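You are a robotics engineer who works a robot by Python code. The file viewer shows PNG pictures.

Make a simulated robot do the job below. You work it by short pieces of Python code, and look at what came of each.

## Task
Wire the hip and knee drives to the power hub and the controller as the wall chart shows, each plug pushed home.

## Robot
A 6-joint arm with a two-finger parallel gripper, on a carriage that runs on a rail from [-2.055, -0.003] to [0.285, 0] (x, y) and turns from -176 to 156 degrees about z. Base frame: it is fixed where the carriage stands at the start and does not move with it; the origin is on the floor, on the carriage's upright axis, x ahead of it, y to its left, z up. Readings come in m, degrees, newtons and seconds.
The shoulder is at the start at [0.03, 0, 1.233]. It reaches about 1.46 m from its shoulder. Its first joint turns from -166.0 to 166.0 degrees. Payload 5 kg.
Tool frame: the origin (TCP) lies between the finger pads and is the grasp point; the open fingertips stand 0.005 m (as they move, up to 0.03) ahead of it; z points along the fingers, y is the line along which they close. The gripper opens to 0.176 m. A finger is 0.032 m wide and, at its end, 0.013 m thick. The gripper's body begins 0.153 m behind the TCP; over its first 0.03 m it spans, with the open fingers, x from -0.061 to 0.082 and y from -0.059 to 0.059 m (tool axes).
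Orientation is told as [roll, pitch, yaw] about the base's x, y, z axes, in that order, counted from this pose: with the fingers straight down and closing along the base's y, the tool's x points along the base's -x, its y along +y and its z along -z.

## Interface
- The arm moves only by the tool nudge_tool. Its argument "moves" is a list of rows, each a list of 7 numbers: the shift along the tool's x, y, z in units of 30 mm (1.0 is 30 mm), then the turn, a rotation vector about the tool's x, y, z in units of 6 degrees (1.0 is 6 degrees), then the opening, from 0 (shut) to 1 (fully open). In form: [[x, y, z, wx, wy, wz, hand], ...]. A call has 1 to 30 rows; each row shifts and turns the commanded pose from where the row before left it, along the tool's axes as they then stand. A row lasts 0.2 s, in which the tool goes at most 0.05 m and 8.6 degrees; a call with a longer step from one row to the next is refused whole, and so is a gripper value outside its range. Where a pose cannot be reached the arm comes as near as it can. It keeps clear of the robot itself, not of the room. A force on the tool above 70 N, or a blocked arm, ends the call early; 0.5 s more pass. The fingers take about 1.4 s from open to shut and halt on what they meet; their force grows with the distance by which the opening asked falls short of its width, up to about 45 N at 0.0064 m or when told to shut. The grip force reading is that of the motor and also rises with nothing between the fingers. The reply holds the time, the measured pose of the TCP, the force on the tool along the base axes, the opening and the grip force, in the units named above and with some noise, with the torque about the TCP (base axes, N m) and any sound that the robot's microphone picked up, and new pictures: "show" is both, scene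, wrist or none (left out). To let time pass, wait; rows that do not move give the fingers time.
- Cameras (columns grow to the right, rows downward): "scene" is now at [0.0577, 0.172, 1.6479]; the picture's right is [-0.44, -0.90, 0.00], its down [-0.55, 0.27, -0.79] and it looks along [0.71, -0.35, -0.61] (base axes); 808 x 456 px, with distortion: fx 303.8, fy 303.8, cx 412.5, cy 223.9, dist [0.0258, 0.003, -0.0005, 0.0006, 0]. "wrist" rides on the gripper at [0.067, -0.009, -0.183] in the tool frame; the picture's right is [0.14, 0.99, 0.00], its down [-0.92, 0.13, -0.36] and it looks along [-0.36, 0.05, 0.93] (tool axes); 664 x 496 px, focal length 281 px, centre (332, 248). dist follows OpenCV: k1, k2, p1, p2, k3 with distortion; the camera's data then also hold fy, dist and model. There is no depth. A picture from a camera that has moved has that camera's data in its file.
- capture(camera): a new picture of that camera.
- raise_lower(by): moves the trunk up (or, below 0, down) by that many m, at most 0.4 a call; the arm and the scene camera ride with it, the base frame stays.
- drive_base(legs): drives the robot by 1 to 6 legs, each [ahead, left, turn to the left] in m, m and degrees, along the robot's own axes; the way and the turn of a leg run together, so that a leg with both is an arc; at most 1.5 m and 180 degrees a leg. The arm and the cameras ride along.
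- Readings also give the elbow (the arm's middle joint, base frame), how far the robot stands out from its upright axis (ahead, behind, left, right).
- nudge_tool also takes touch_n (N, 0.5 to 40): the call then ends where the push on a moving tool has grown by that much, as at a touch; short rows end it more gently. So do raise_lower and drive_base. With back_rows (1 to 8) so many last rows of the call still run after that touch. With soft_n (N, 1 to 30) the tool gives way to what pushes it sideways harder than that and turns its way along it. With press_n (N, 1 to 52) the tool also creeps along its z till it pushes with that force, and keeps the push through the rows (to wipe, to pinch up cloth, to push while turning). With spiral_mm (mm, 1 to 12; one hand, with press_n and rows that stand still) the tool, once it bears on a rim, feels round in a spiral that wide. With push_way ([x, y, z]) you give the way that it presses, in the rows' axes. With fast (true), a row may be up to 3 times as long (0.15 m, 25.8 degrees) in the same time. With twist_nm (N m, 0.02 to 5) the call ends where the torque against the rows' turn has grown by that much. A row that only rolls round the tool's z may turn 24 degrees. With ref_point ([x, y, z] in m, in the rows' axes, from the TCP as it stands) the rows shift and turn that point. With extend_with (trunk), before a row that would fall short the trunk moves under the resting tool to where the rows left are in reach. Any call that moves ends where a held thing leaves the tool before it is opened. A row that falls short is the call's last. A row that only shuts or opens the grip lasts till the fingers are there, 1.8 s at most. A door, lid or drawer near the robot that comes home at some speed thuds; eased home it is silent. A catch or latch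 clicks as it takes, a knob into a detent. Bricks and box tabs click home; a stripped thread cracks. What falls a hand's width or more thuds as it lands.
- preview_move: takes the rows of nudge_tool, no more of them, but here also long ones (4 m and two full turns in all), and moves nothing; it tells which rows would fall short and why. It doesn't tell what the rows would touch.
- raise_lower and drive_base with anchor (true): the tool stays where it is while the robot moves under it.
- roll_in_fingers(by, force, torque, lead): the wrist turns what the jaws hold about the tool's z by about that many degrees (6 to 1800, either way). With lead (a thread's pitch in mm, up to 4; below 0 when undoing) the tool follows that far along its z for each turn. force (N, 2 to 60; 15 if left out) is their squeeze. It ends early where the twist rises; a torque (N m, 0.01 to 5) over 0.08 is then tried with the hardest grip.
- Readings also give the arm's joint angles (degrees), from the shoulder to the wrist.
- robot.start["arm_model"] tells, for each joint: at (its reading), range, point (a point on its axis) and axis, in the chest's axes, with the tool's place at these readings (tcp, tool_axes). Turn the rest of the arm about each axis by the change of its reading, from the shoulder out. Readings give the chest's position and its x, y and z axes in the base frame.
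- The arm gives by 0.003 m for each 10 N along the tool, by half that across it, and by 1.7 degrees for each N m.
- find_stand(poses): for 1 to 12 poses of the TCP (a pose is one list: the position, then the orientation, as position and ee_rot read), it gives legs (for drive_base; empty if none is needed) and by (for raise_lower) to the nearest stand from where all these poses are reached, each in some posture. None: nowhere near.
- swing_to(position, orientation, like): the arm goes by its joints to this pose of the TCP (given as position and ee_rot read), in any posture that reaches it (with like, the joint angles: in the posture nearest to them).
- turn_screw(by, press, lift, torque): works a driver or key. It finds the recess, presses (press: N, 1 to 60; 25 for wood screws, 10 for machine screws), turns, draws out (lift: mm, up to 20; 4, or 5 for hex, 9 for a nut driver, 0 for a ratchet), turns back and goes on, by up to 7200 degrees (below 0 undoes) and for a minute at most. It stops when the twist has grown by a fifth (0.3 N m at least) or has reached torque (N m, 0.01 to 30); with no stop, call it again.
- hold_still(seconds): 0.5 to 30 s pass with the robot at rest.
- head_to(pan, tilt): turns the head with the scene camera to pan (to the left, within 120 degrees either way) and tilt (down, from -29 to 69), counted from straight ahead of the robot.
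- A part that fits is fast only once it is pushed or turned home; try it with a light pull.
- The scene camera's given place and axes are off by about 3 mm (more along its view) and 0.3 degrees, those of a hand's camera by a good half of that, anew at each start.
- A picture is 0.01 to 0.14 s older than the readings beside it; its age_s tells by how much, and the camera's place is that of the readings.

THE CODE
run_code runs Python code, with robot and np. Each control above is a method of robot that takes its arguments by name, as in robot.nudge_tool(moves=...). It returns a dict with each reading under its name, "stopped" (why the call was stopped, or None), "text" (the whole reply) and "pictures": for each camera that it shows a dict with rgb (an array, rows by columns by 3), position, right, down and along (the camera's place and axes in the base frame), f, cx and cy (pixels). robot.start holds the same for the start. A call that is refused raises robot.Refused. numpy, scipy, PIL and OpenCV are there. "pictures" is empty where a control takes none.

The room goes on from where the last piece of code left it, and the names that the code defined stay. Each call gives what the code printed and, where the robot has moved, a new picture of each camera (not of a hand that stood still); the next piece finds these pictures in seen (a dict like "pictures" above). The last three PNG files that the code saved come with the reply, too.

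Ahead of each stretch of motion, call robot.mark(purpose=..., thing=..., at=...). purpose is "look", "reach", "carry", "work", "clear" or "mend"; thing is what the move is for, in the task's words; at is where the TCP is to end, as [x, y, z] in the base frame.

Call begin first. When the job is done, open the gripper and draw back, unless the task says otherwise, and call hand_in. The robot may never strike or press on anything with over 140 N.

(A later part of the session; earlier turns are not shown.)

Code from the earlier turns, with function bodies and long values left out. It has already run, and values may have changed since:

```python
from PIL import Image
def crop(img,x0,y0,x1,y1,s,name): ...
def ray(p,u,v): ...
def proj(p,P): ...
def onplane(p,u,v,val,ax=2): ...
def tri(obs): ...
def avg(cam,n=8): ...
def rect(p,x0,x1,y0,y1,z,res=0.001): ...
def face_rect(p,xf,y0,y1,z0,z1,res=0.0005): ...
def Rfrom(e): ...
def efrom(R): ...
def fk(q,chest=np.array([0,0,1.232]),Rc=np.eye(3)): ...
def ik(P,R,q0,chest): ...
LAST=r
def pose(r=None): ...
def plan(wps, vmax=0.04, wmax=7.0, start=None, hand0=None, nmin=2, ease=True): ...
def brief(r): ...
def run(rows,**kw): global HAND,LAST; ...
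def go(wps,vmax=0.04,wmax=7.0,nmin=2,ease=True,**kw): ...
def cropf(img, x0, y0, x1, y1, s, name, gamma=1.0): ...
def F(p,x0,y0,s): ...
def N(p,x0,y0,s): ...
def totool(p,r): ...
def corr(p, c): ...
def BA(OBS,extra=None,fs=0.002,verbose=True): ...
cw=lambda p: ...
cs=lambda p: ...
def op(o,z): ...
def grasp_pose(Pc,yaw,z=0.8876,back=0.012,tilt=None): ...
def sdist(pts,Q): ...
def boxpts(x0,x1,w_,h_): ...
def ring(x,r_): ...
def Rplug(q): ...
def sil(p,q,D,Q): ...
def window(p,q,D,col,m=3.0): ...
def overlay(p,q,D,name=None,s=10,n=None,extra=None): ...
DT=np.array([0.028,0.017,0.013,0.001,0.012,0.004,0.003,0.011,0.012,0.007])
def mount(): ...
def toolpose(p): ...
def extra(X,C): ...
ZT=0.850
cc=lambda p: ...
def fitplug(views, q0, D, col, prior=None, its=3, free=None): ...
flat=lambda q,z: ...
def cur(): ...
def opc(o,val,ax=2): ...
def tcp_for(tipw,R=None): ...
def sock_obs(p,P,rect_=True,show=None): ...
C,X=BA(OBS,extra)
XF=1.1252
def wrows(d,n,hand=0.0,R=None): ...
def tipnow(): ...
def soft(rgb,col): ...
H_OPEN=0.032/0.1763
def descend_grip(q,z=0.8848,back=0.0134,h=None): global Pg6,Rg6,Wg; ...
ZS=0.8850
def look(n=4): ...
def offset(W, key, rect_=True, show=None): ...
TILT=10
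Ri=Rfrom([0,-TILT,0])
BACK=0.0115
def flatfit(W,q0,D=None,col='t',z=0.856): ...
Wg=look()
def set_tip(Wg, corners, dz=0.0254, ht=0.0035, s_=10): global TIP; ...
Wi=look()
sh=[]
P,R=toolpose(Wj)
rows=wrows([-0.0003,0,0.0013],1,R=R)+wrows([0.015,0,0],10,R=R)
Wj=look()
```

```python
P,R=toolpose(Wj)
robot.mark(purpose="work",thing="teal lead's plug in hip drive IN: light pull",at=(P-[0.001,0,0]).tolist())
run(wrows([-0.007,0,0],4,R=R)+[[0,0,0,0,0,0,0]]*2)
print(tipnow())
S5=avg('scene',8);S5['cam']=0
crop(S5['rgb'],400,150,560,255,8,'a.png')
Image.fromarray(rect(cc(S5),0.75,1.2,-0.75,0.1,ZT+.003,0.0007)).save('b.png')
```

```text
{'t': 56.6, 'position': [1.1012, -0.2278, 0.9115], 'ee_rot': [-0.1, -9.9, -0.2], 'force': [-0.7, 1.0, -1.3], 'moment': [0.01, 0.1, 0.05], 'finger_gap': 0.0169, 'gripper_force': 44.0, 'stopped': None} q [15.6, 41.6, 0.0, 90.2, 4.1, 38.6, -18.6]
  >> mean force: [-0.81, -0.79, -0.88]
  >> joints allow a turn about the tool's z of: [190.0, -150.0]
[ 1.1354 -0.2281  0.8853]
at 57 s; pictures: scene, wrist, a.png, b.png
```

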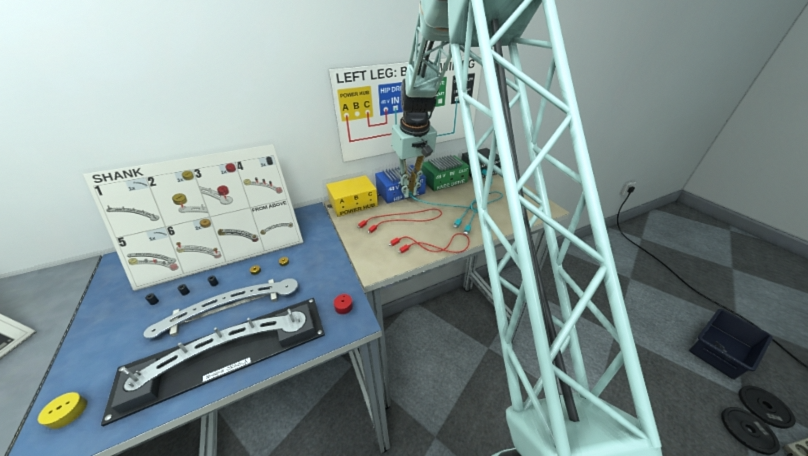

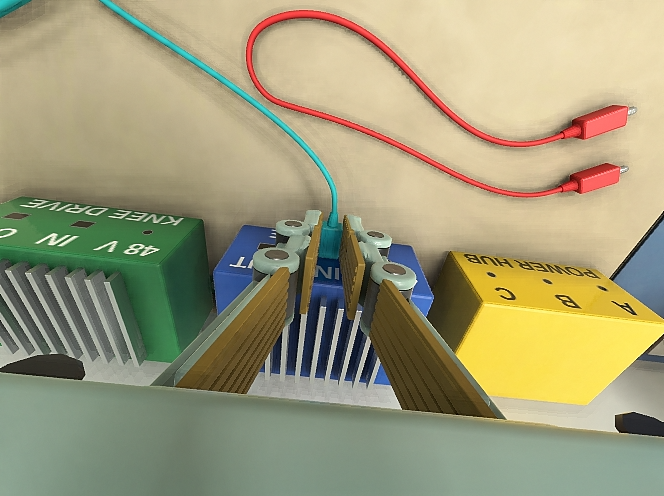

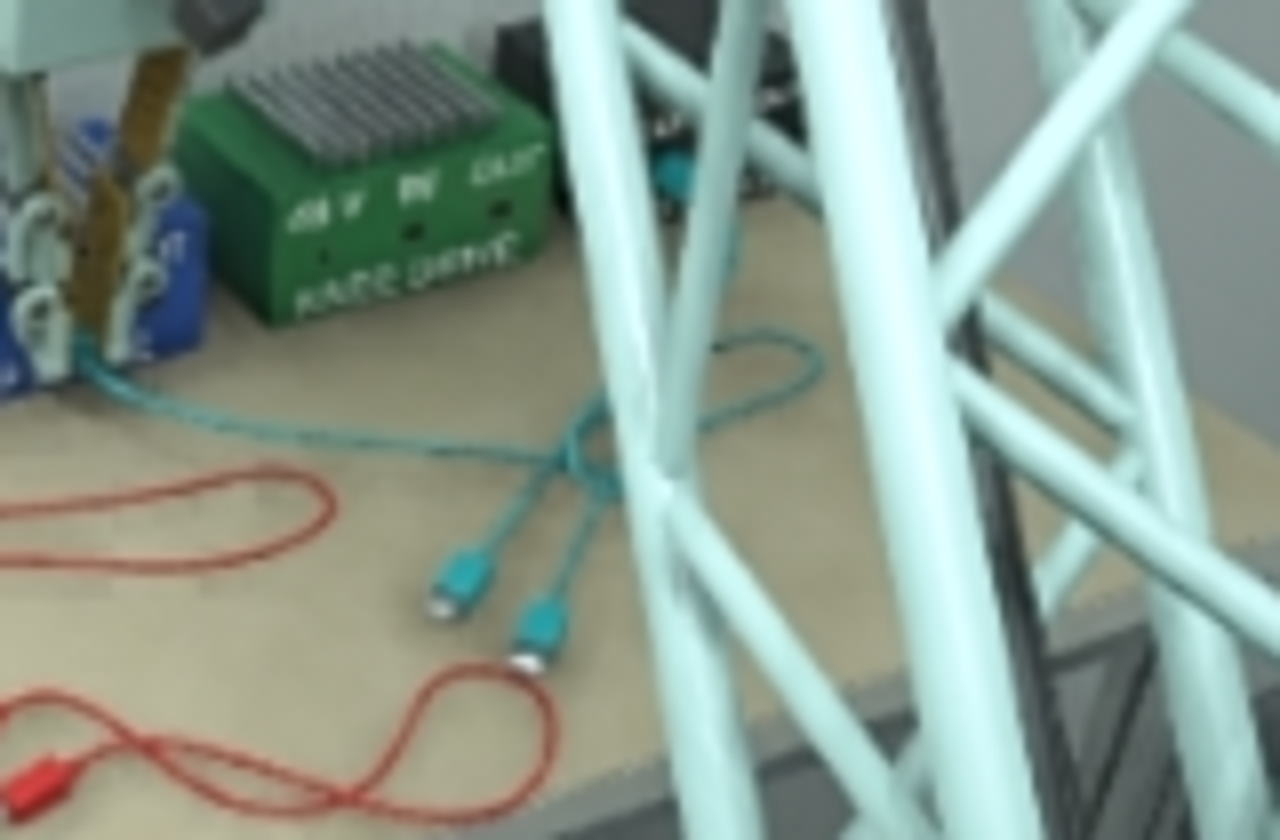

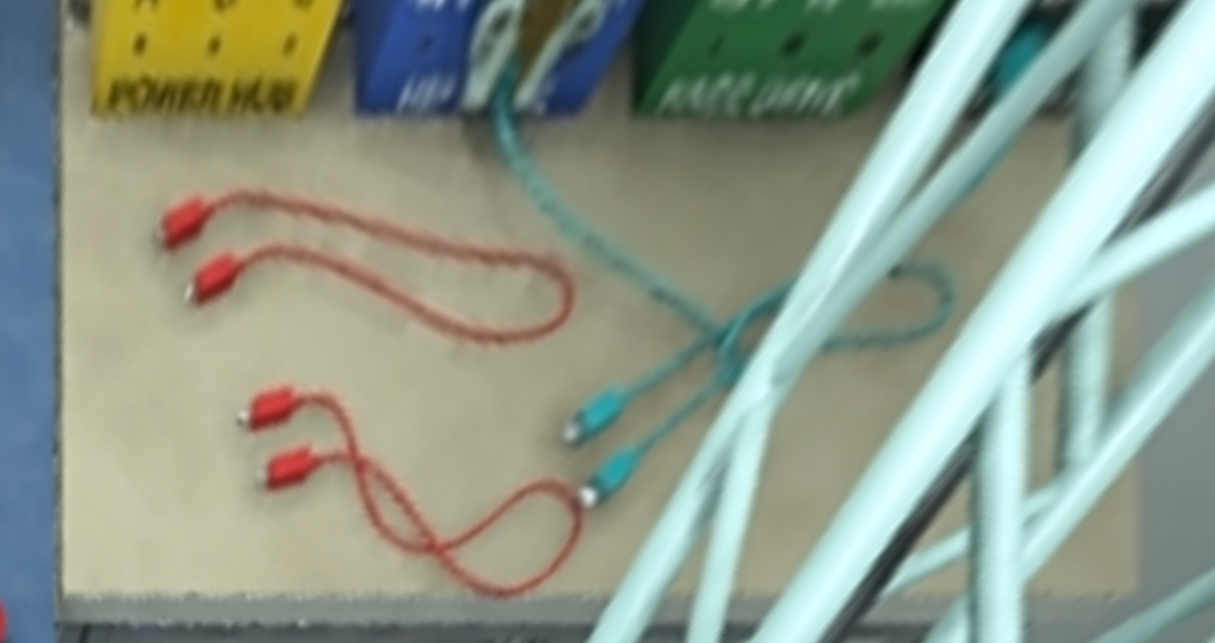

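```python
run(wrows([-0.004,0,0],6,R=R),touch_n=5)
t=tipnow();print(t)
b5=lambda x,y:np.array([1.2-y*0.0007,0.1-x*0.0007])
print(b5(600,412),b5(615,470))
if LAST['stopped'] and t[0]>1.1335:
    P,R=cur()
    robot.mark(purpose="clear",thing="teal lead's plug in hip drive IN",at=(P+[-0.02,0,0.04]).tolist())
    run([[0,0,0,0,0,0,H_OPEN]])
    Wc=look(3)
    Pg,Rg=grasp_pose([0.907,-0.318],131,z=0.8818,back=BACK)
    robot.mark(purpose="reach",thing="second teal lead's plug",at=Pg.tolist())
    rows=plan([(P+[-0.018,0,0.035],Rfrom([0,-TILT,0]),H_OPEN),([0.99,-0.29,0.98],Rfrom([0,-TILT,62]),H_OPEN),(Pg+[0,0,0.055],Rg,H_OPEN)],vmax=0.035,wmax=7.8,start=cur())
    print(len(rows),robot.preview_move(moves=rows)['text'])
    cropf(Wc['rgb'],285,195,385,305,7,'b.png',0.7)
```

```text
{'t': 58.0, 'position': [1.0998, -0.2276, 0.9114], 'ee_rot': [0.0, -10.4, -0.1], 'force': [0.8, 0.0, -0.4], 'moment': [0.03, -0.09, 0.01], 'finger_gap': 0.0169, 'gripper_force': 44.3, 'stopped': "stopped in row 4: the force on the tool changed by as much as was asked; the commanded pose now lies on the row's line, as far along as the tool got"} q [15.7, 41.5, 0.0, 90.6, 4.5, 38.0, -18.9]
  >> joints allow a turn about the tool's z of: [190.0, -150.0]
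  >> stopped in row 4: the force on the tool changed by as much as was asked; the commanded pose now lies on the row's line, as far along as the tool got
[ 1.1351 -0.2286  0.8854]
[ 0.9116 -0.32  ] [ 0.871  -0.3305]
{'t': 58.8, 'position': [1.1, -0.2276, 0.9116], 'ee_rot': [0.0, -9.9, -0.1], 'force': [-0.8, 0.8, 0.6], 'moment': [-0.01, 0.0, 0.0], 'finger_gap': 0.0317, 'gripper_force': 0.1, 'stopped': None} q [15.6, 41.6, 0.0, 90.2, 4.1, 38.6, -18.5]
  >> mean force: [0.31, -0.32, 0.19]
  >> joints allow a turn about the tool's z of: [190.0, -150.0]
24 every row is in reach
at 59 s; pictures: scene, wrist, b.png
```

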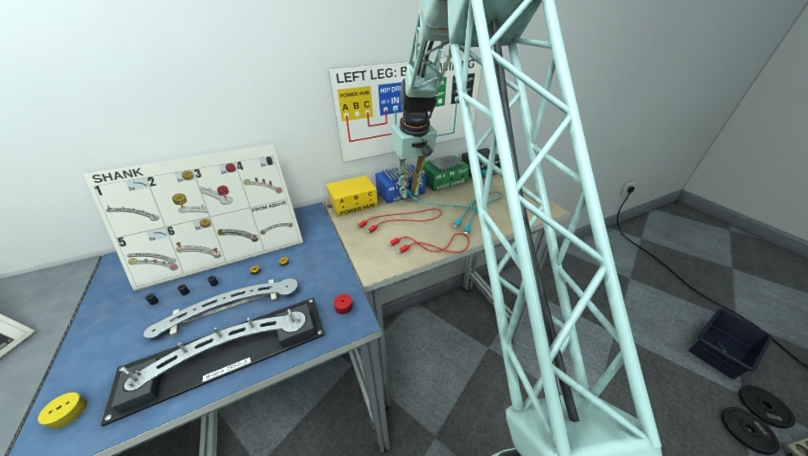

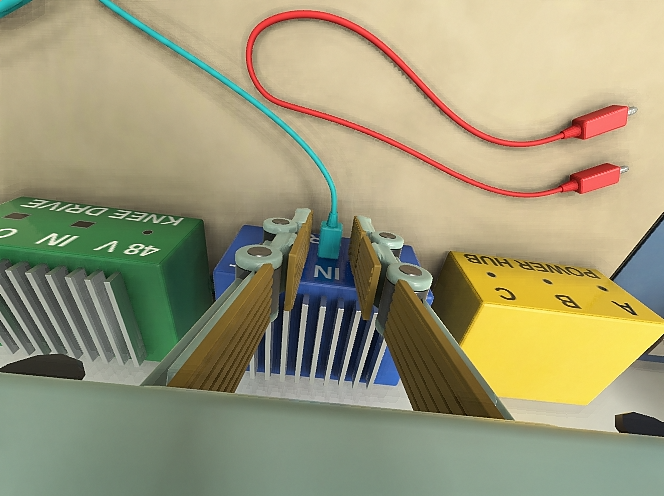

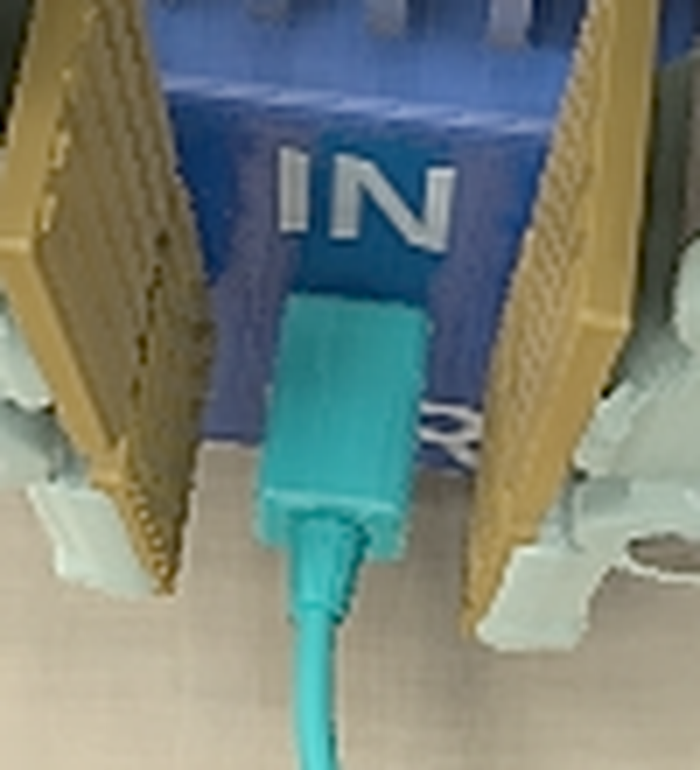

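```python
P,R=cur()
run(plan([(P+[-0.018,0,0.035],Rfrom([0,-TILT,0]),H_OPEN),([0.975,-0.30,0.975],Rfrom([0,-TILT,75]),H_OPEN)],vmax=0.035,wmax=7.8,start=(P,R)))
Wm=look(6)
Image.fromarray(Wm['rgb'][::-1,::-1]).resize((1328,992),Image.BICUBIC).save('a.png')
```

```text
{'t': 63.0, 'position': [0.9736, -0.2984, 0.9746], 'ee_rot': [-0.1, -9.9, 75.0], 'force': [-0.3, -0.2, 0.2], 'moment': [0.0, -0.05, 0.0], 'finger_gap': 0.0317, 'gripper_force': 0.0, 'stopped': None} q [25.9, 35.8, 0.0, 93.0, 12.2, 53.6, -108.3]
  >> joints allow a turn about the tool's z of: [280.0, -60.0]
at 63 s; pictures: scene, wrist, a.png
```

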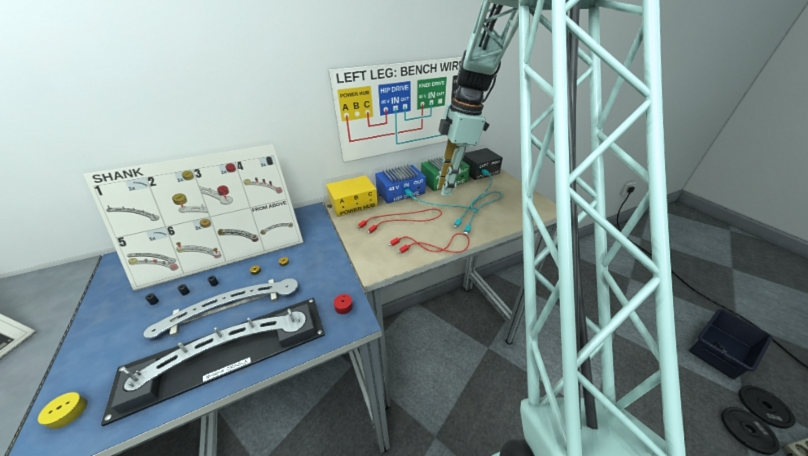

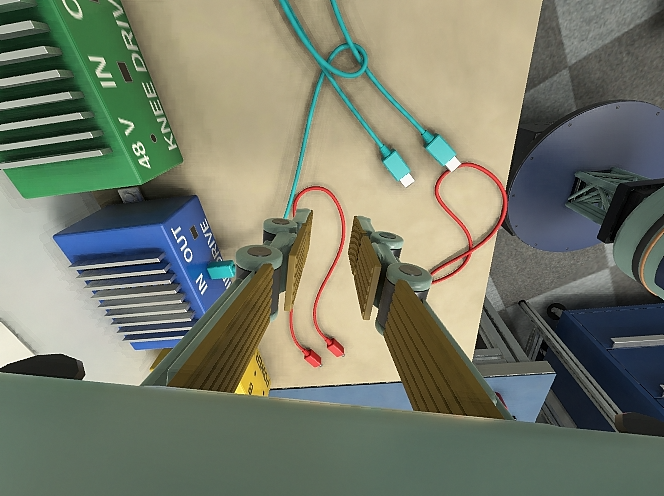

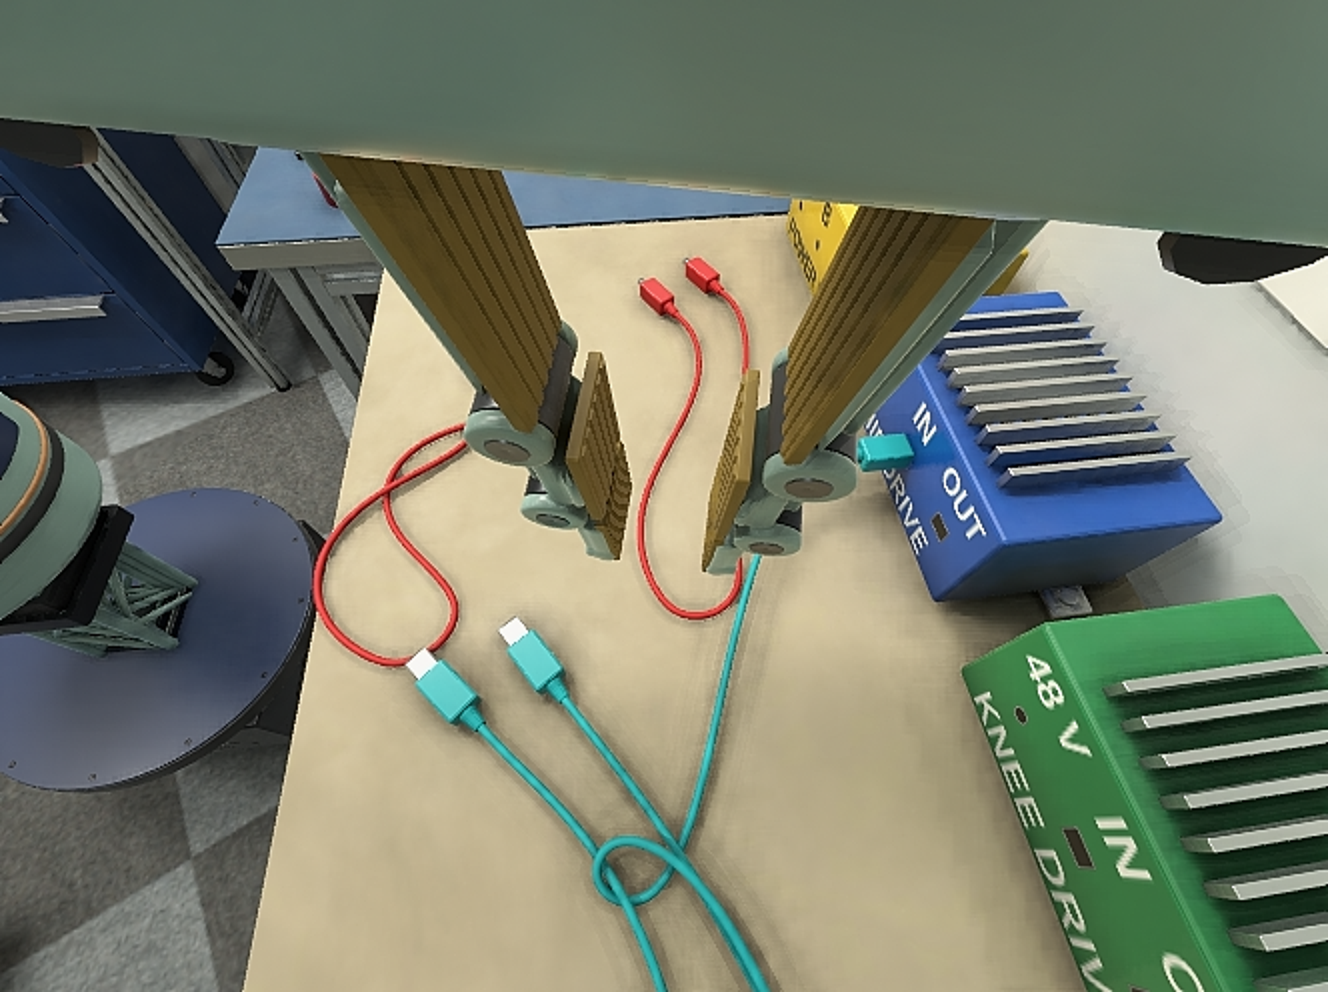

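```python
cropf(Wm['rgb'],270,390,400,496,9,'a.png')
S6=avg('scene',8);S6['cam']=0
crop(S6['rgb'],440,165,525,240,13,'b.png')
def guess(W,u,v,z=0.858): return onplane(cc(W),664-u/2,496-v/2,z)
g1=guess(Wm,535,662);g2=guess(Wm,447,693)
qa=flatfit(Wm,[g1[0],g1[1],118]);qb=flatfit(Wm,[g2[0],g2[1],122])
Image.fromarray(np.hstack([overlay(cc(Wm),qa,DT),overlay(cc(Wm),qb,DT)])).save('c.png')
print(guess(Wm,635,870,0.86))
```

```text
plug [  0.907   -0.3147   0.856   -0.0006   0.0002 124.0324] 0.186
plug [  0.8639  -0.3242   0.856   -0.0071  -0.0005 130.7829] 0.191
[ 0.9476 -0.4088  0.86  ]
at 63 s; pictures: a.png, b.png, c.png
```

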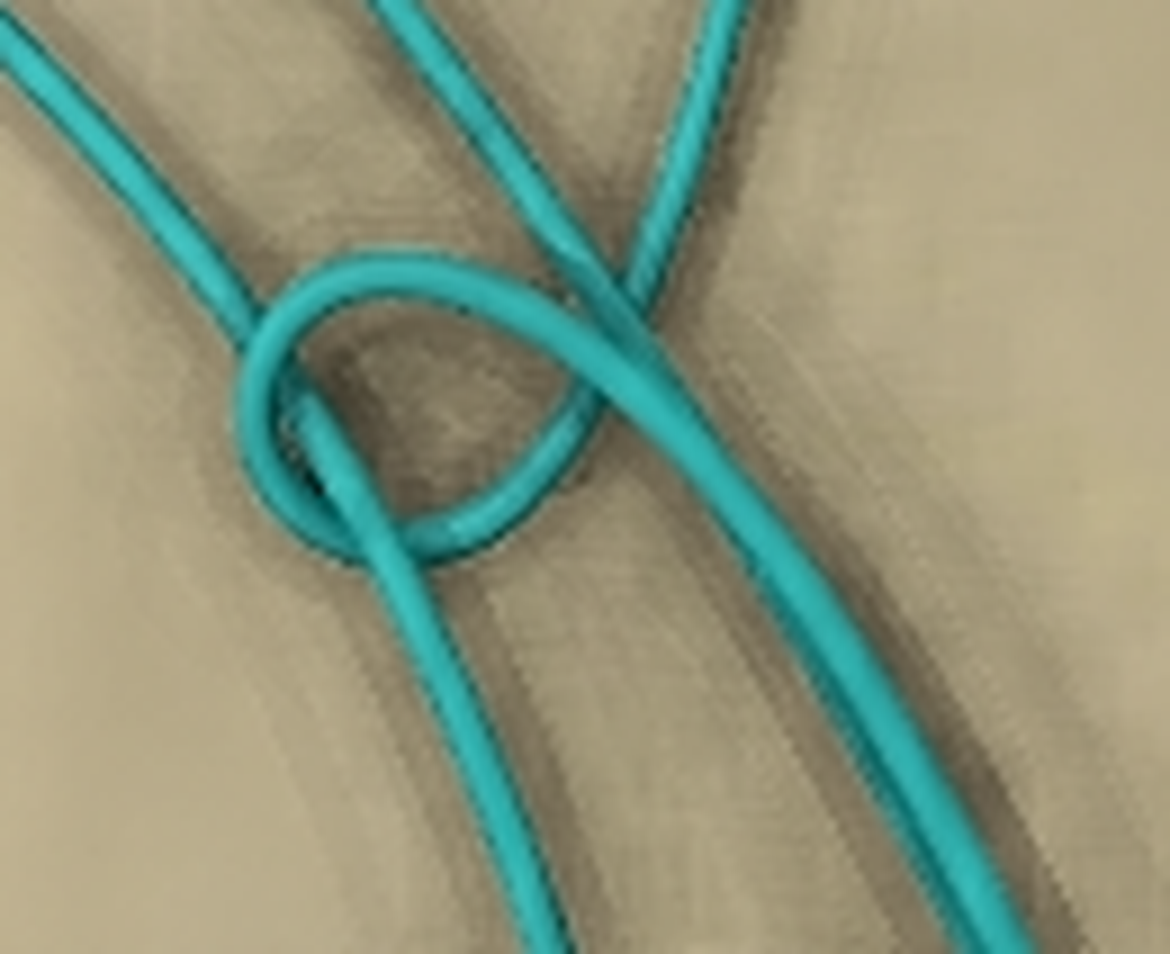

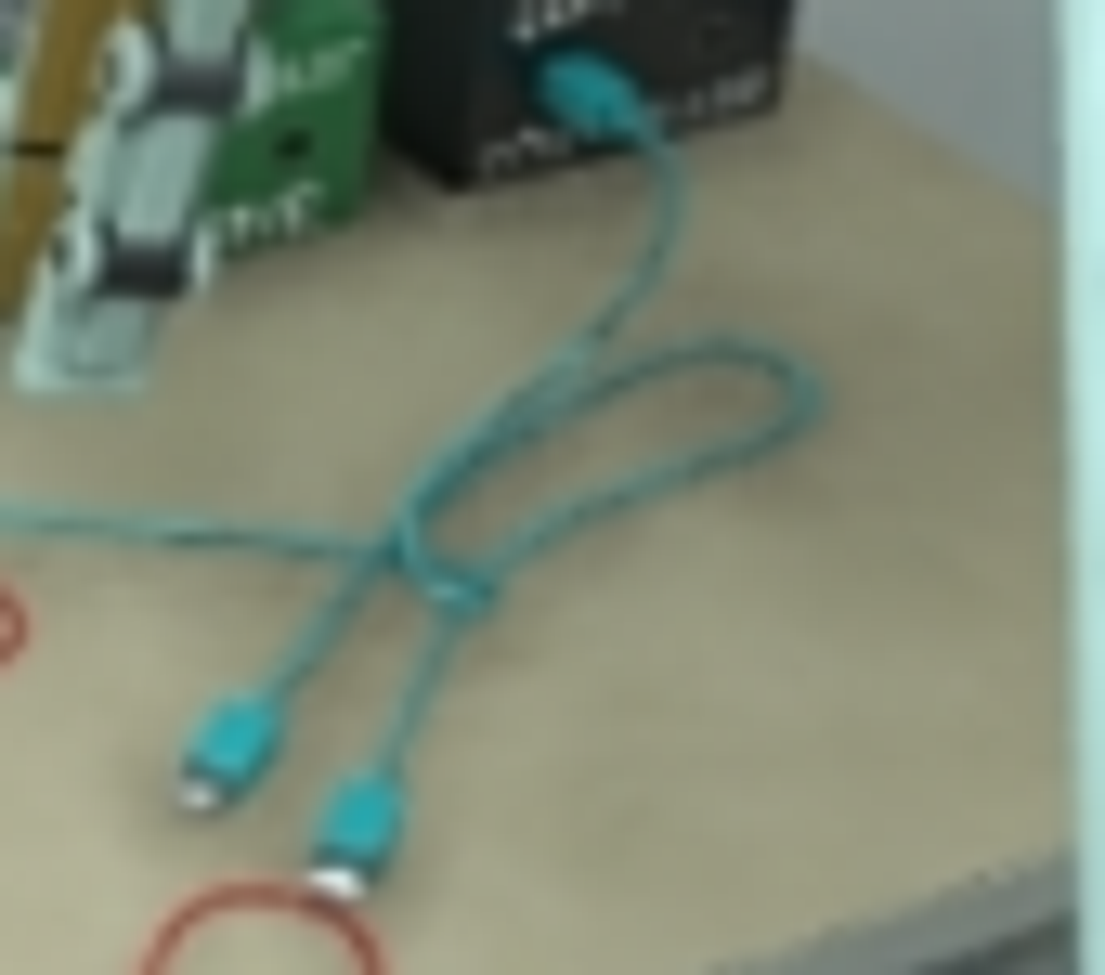

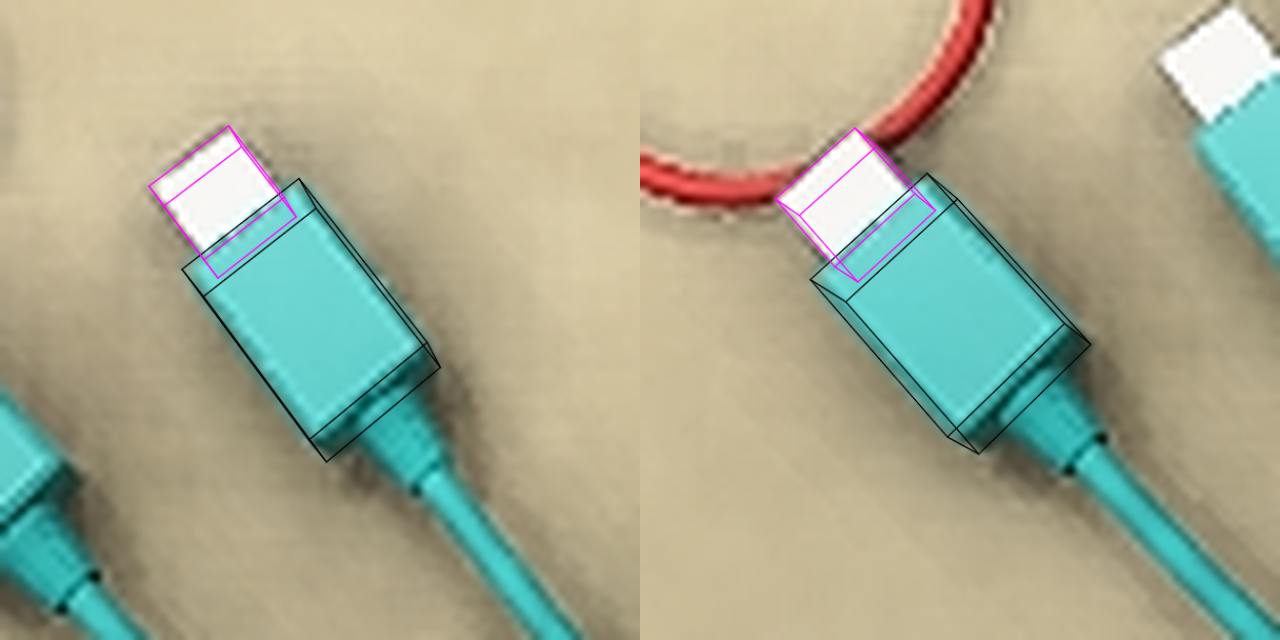

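```python
H_N=0.027/0.1763
ZG=0.8816
Pg,Rg=grasp_pose(qa,qa[5],z=ZG,back=BACK)
robot.mark(purpose="reach",thing="second teal lead's plug",at=Pg.tolist())
run(plan([(Pg+[0,0,0.028],Rg,H_N)],vmax=0.03,wmax=7.8,start=cur()))
Wa=look()
q=flatfit(Wa,qa)
overlay(cc(Wa),q,DT,'a.png',n=60)
```

```text
{'t': 65.4, 'position': [0.913, -0.3253, 0.9083], 'ee_rot': [0.1, -10.0, 124.1], 'force': [-0.5, -0.4, -1.2], 'moment': [0.03, -0.01, 0.02], 'finger_gap': 0.0273, 'gripper_force': 0.1, 'stopped': None} q [27.4, 39.1, 0.0, 95.9, 5.6, 53.9, -155.1]
  >> joints allow a turn about the tool's z of: [320.0, -10.0]
plug [  0.9069  -0.3147   0.856   -0.0047  -0.0009 123.4207] 0.171
at 65 s; pictures: scene, wrist, a.png
```

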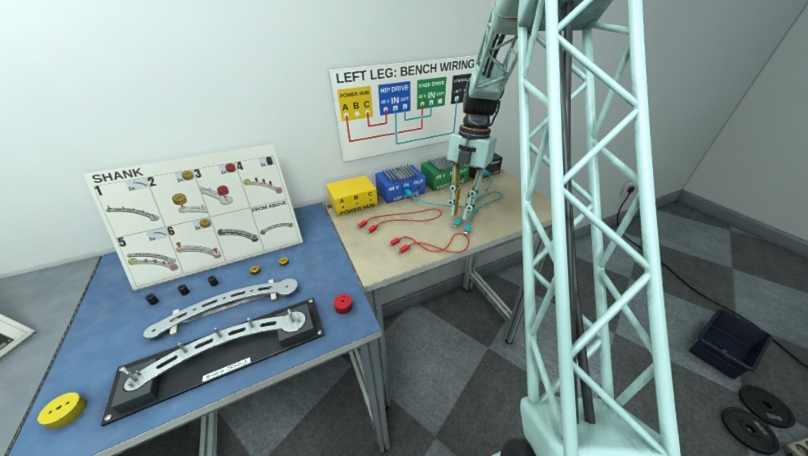

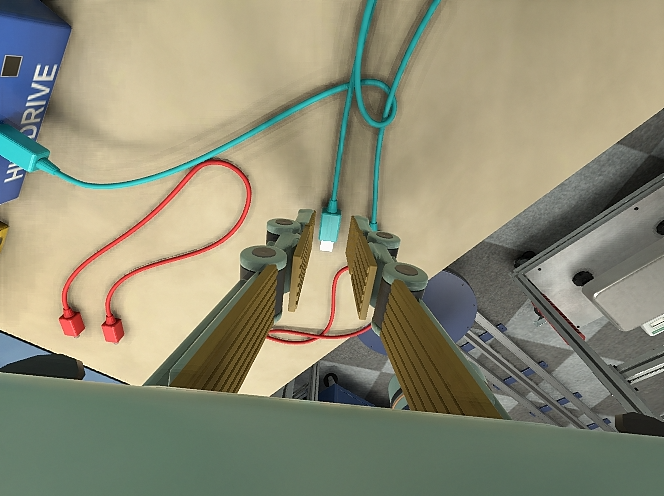

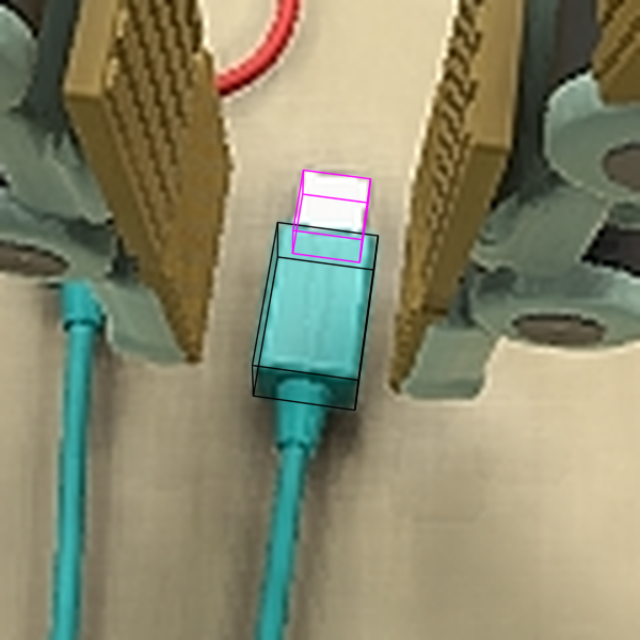

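```python
def touch_grip(q,h,back=None,zg=None):
    global Wg
    Pg,Rg=grasp_pose(q,q[5],z=zg or ZG,back=back or BACK)
    rows=plan([(Pg+[0,0,0.005],Rg,h)],vmax=0.008,start=cur(),ease=False)+wrows([0,0,-0.010],6,h,Rg)
    run(rows,touch_n=3)
    z=(cur()[0][2]+LAST['position'][2])/2;print('touch z',z)
    if z>Pg[2]+0.0022:
        print('STOPPED HIGH');Wg=look();return False
    run(wrows([0,0,0.0003],1,h,Rg)+[[0,0,0,0,0,0,0.0]])
    Wg=look();P,R=toolpose(Wg);print(P,efrom(R),'aim',Pg);return True
touch_grip(q,H_N)
cropf(Wg['rgb'],285,205,385,305,10,'a.png')
```

```text
{'t': 68.0, 'position': [0.915, -0.3258, 0.8803], 'ee_rot': [0.0, -10.3, 123.0], 'force': [0.2, 1.1, 0.4], 'moment': [0.01, 0.05, -0.04], 'finger_gap': 0.0273, 'gripper_force': 0.1, 'stopped': "stopped in row 9: the force on the tool changed by as much as was asked; the commanded pose now lies on the row's line, as far along as the tool got"} q [27.6, 40.9, 0.0, 96.4, 6.5, 51.8, -155.1]
  >> joints allow a turn about the tool's z of: [320.0, -10.0]
  >> stopped in row 9: the force on the tool changed by as much as was asked; the commanded pose now lies on the row's line, as far along as the tool got
touch z 0.8808367522050238
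{'t': 68.8, 'position': [0.915, -0.3258, 0.8803], 'ee_rot': [0.0, -10.3, 123.0], 'force': [0.5, 0.0, -0.6], 'moment': [0.02, 0.0, 0.02], 'finger_gap': 0.0172, 'gripper_force': 44.9, 'stopped': None} q [27.6, 40.9, 0.0, 96.4, 6.5, 51.8, -155.1]
  >> joints allow a turn about the tool's z of: [320.0, -10.0]
[ 0.9146 -0.3225  0.8813] [ -0.1383 -10.2746 123.1224] aim [ 0.9132 -0.3243  0.8816]
at 69 s; pictures: scene, wrist, a.png
```

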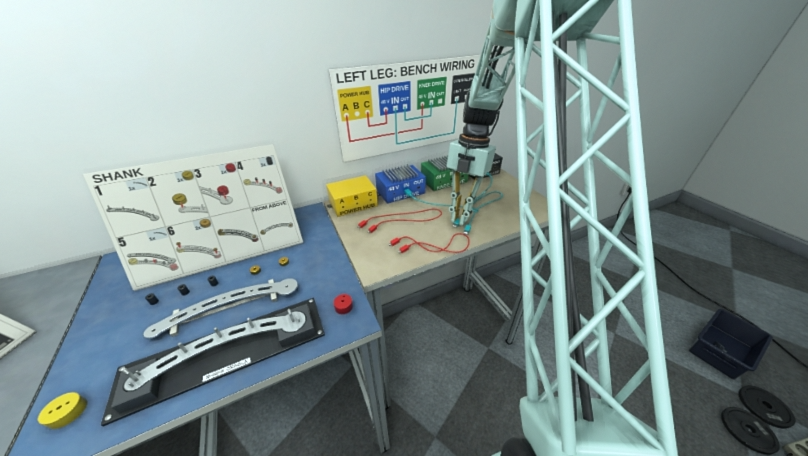

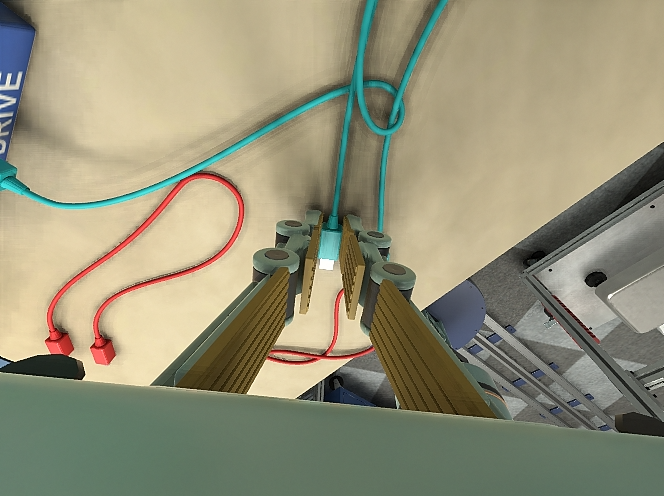

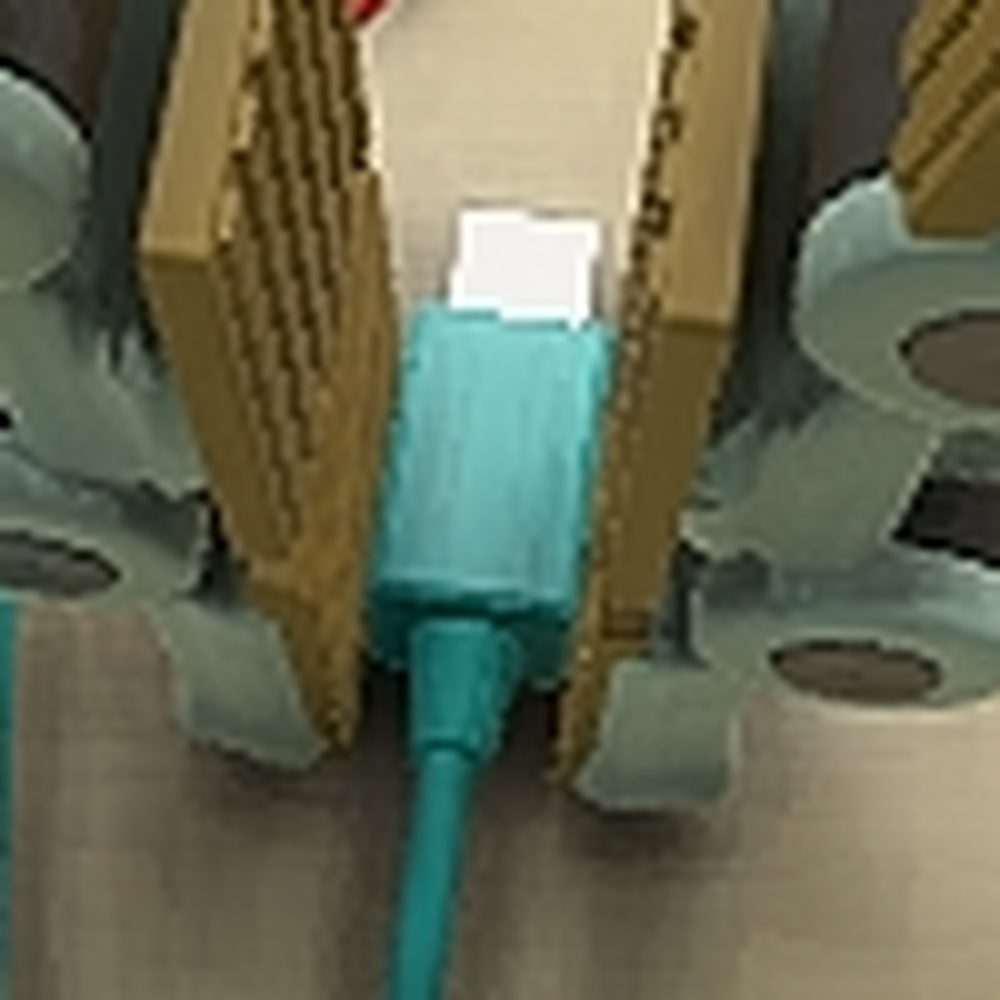

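```python
set_tip(Wg,[(462,205),(600,222)])
ZS=0.8858
P,R=cur()
Pt=tcp_for([XF-0.010,X['kIN'][1]+0.0007,ZS])
robot.mark(purpose="carry",thing="second teal lead's plug to knee drive IN",at=tcp_for([XF,X['kIN'][1],ZS]).tolist())
rows=plan([(P+[0.008,0.003,0.025],Rfrom([0,-TILT,116]),0),([0.965,-0.318,0.92],Rfrom([0,-TILT,85]),0),([1.025,-0.355,0.92],Rfrom([0,-TILT,40]),0),(Pt+[-0.012,0.008,0.001],Rfrom([0,-TILT,4]),0),(Pt,Ri,0)],vmax=0.012,wmax=6,start=(P,R),ease=False)
print(len(rows));run(rows,touch_n=5)
Wi=look();sh=[]
d,o=offset(Wi,'kIN',True,sh)
cropf(Wi['rgb'],300,190,370,290,10,'a.png',0.8);Image.fromarray(sh[0]).save('b.png')
```

```text
TIP [-0.0323  0.0001  0.0317]
23
{'t': 78.5, 'position': [1.0789, -0.4254, 0.9126], 'ee_rot': [-0.1, -10.3, 0.2], 'force': [0.7, 0.5, 0.3], 'moment': [0.05, 0.05, 0.01], 'finger_gap': 0.0172, 'gripper_force': 44.4, 'stopped': None} q [28.3, 45.5, 0.0, 81.3, 6.8, 44.3, -32.9]
  >> joints allow a turn about the tool's z of: [200.0, -140.0]
tool [ 1.0793 -0.4272  0.9134] [ -0.2607 -10.2416   0.1971] tip [ 1.1167 -0.427   0.888 ] socket [ 1.1252 -0.4249  0.8865] 0.82 socket-tip mm [ 8.4807  2.1079 -1.5323]
at 79 s; pictures: scene, wrist, a.png, b.png
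```

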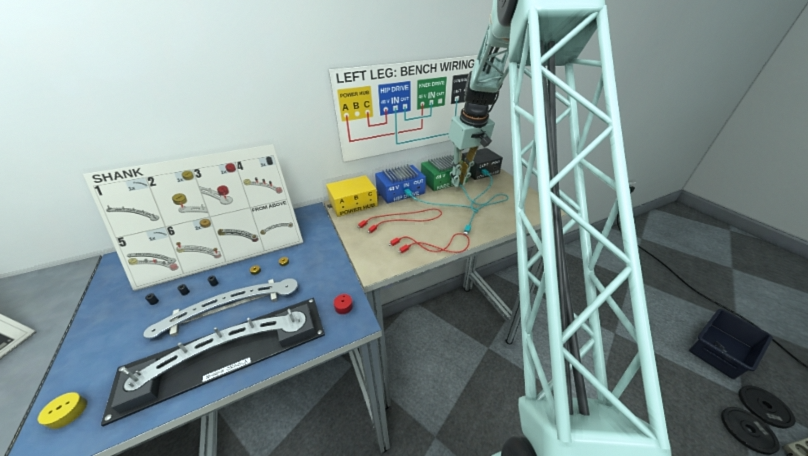

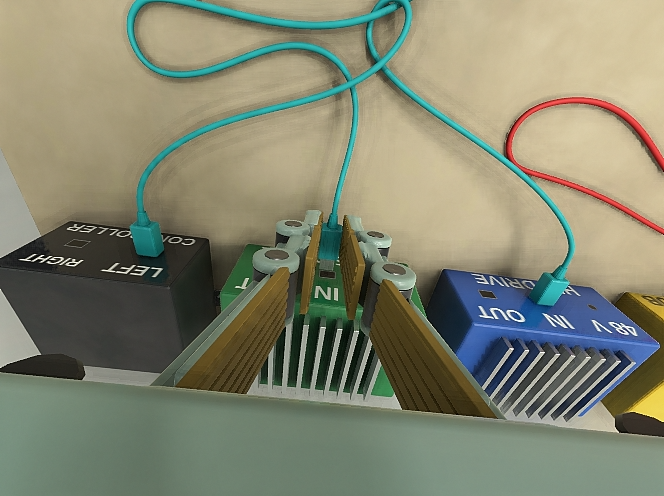

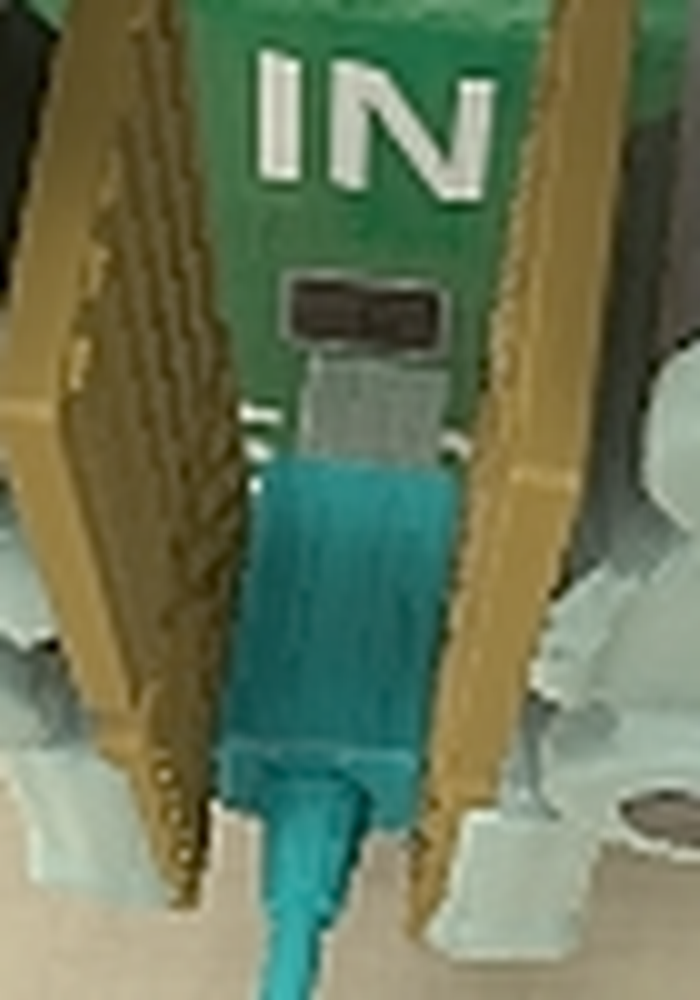

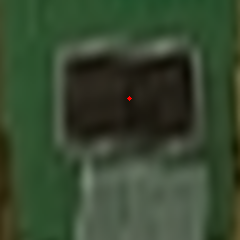

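```python
def slide_in(d,R,depth=0.005):
    rows=wrows([max(d[0]-0.004,0.001),d[1],d[2]],2,R=R)+wrows([0.004+depth,0,0],5,R=R)
    run(rows,touch_n=6);t=tipnow();print('tip',t);return t
def push_home(R,dist):
    run(wrows([dist,0,0],max(4,int(dist/0.0014)),R=R),touch_n=26);t=tipnow();print('tip',t);return t
P,R=toolpose(Wi)
robot.mark(purpose="work",thing="second teal lead's plug into knee drive IN",at=tcp_for([XF+0.011,-0.424,ZS]).tolist())
t=slide_in(d,R)
if not LAST['stopped']:
    t=push_home(R,1.1355-t[0]+0.007)
Wj=look()
cropf(Wj['rgb'],300,200,370,290,10,'a.png',0.7)
```

```text
{'t': 80.5, 'position': [1.091, -0.4231, 0.9115], 'ee_rot': [-0.1, -10.2, 0.0], 'force': [-3.1, -0.3, 1.6], 'moment': [0.04, 0.11, -0.02], 'finger_gap': 0.0168, 'gripper_force': 45.0, 'stopped': None} q [27.7, 46.4, 0.0, 79.4, 6.5, 45.3, -32.1]
  >> joints allow a turn about the tool's z of: [200.0, -140.0]
tip [ 1.1289 -0.4233  0.8846]
{'t': 82.5, 'position': [1.0996, -0.4233, 0.9115], 'ee_rot': [0.0, -9.6, 0.1], 'force': [-20.1, 2.4, 4.1], 'moment': [0.06, 0.35, -0.02], 'finger_gap': 0.0168, 'gripper_force': 44.5, 'stopped': None} q [27.4, 47.4, 0.0, 77.4, 6.0, 47.0, -31.3]
  >> joints allow a turn about the tool's z of: [200.0, -140.0]
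  >> heard: snap
tip [ 1.1364 -0.4244  0.8851]
at 83 s; pictures: scene, wrist, a.png
```

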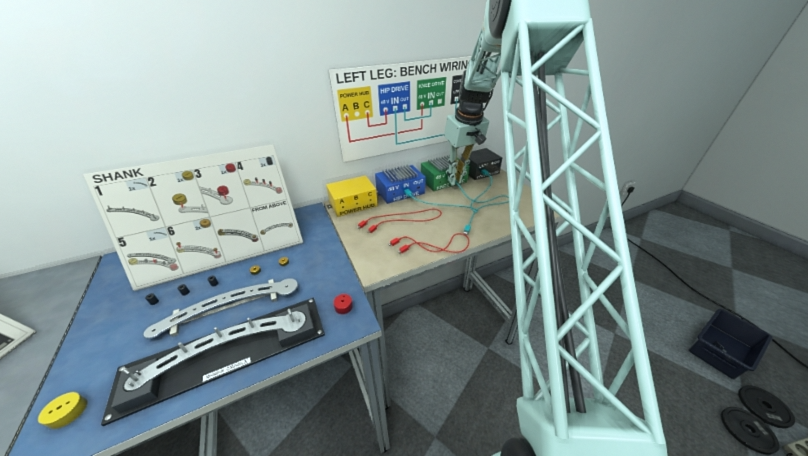

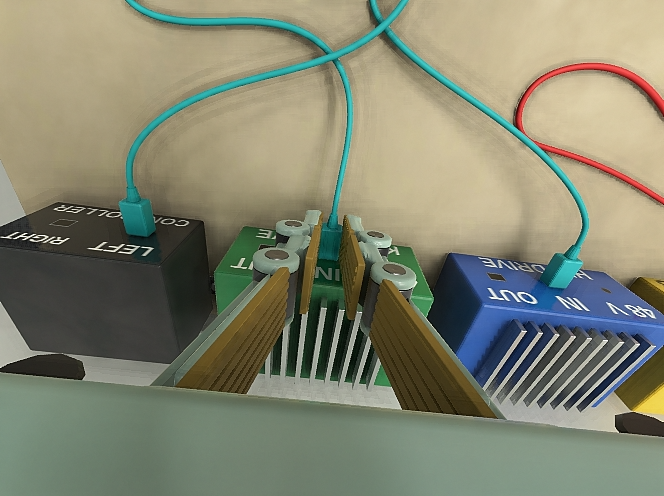

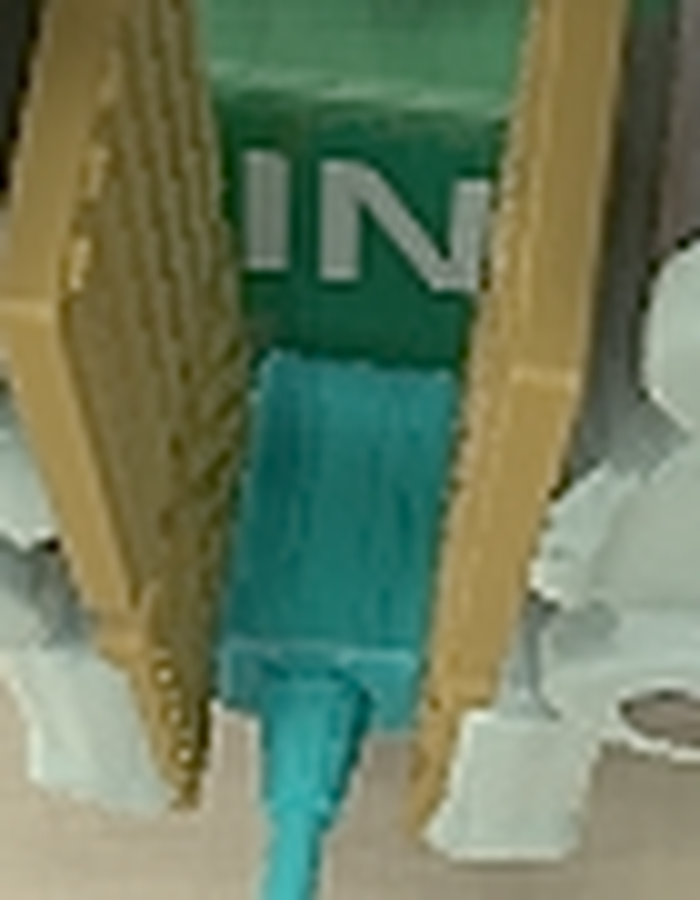

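```python
def pull_check(R,want=5.0):
    f=-LAST['force'][0];t0=tipnow()
    run(wrows([-(f+want)*0.00035,0,0],5,R=R)+[[0,0,0,0,0,0,0]]*2)
    t=tipnow();print('tip before/after',t0,t);return t
P,R=toolpose(Wj)
robot.mark(purpose="work",thing="plug in knee drive IN: light pull",at=(P-[0.001,0,0]).tolist())
t=pull_check(R)
S7=avg('scene',8);S7['cam']=0
Image.fromarray(rect(cc(S7),0.75,1.2,-0.75,0.1,ZT+.006,0.0007)).save('b.png')
Wj=look();cropf(Wj['rgb'],300,200,370,290,8,'a.png',0.7)
```

```text
{'t': 84.0, 'position': [1.0994, -0.4242, 0.911], 'ee_rot': [-0.2, -10.6, 0.2], 'force': [3.2, -0.9, 0.2], 'moment': [0.0, -0.11, -0.05], 'finger_gap': 0.0168, 'gripper_force': 44.3, 'stopped': None} q [27.6, 46.8, 0.0, 78.8, 6.6, 45.2, -31.9]
  >> mean force: [3.18, -0.72, 0.46]
  >> joints allow a turn about the tool's z of: [200.0, -140.0]
tip before/after [ 1.1364 -0.4243  0.8852] [ 1.135  -0.4255  0.8848]
at 84 s; pictures: scene, wrist, b.png, a.png
```

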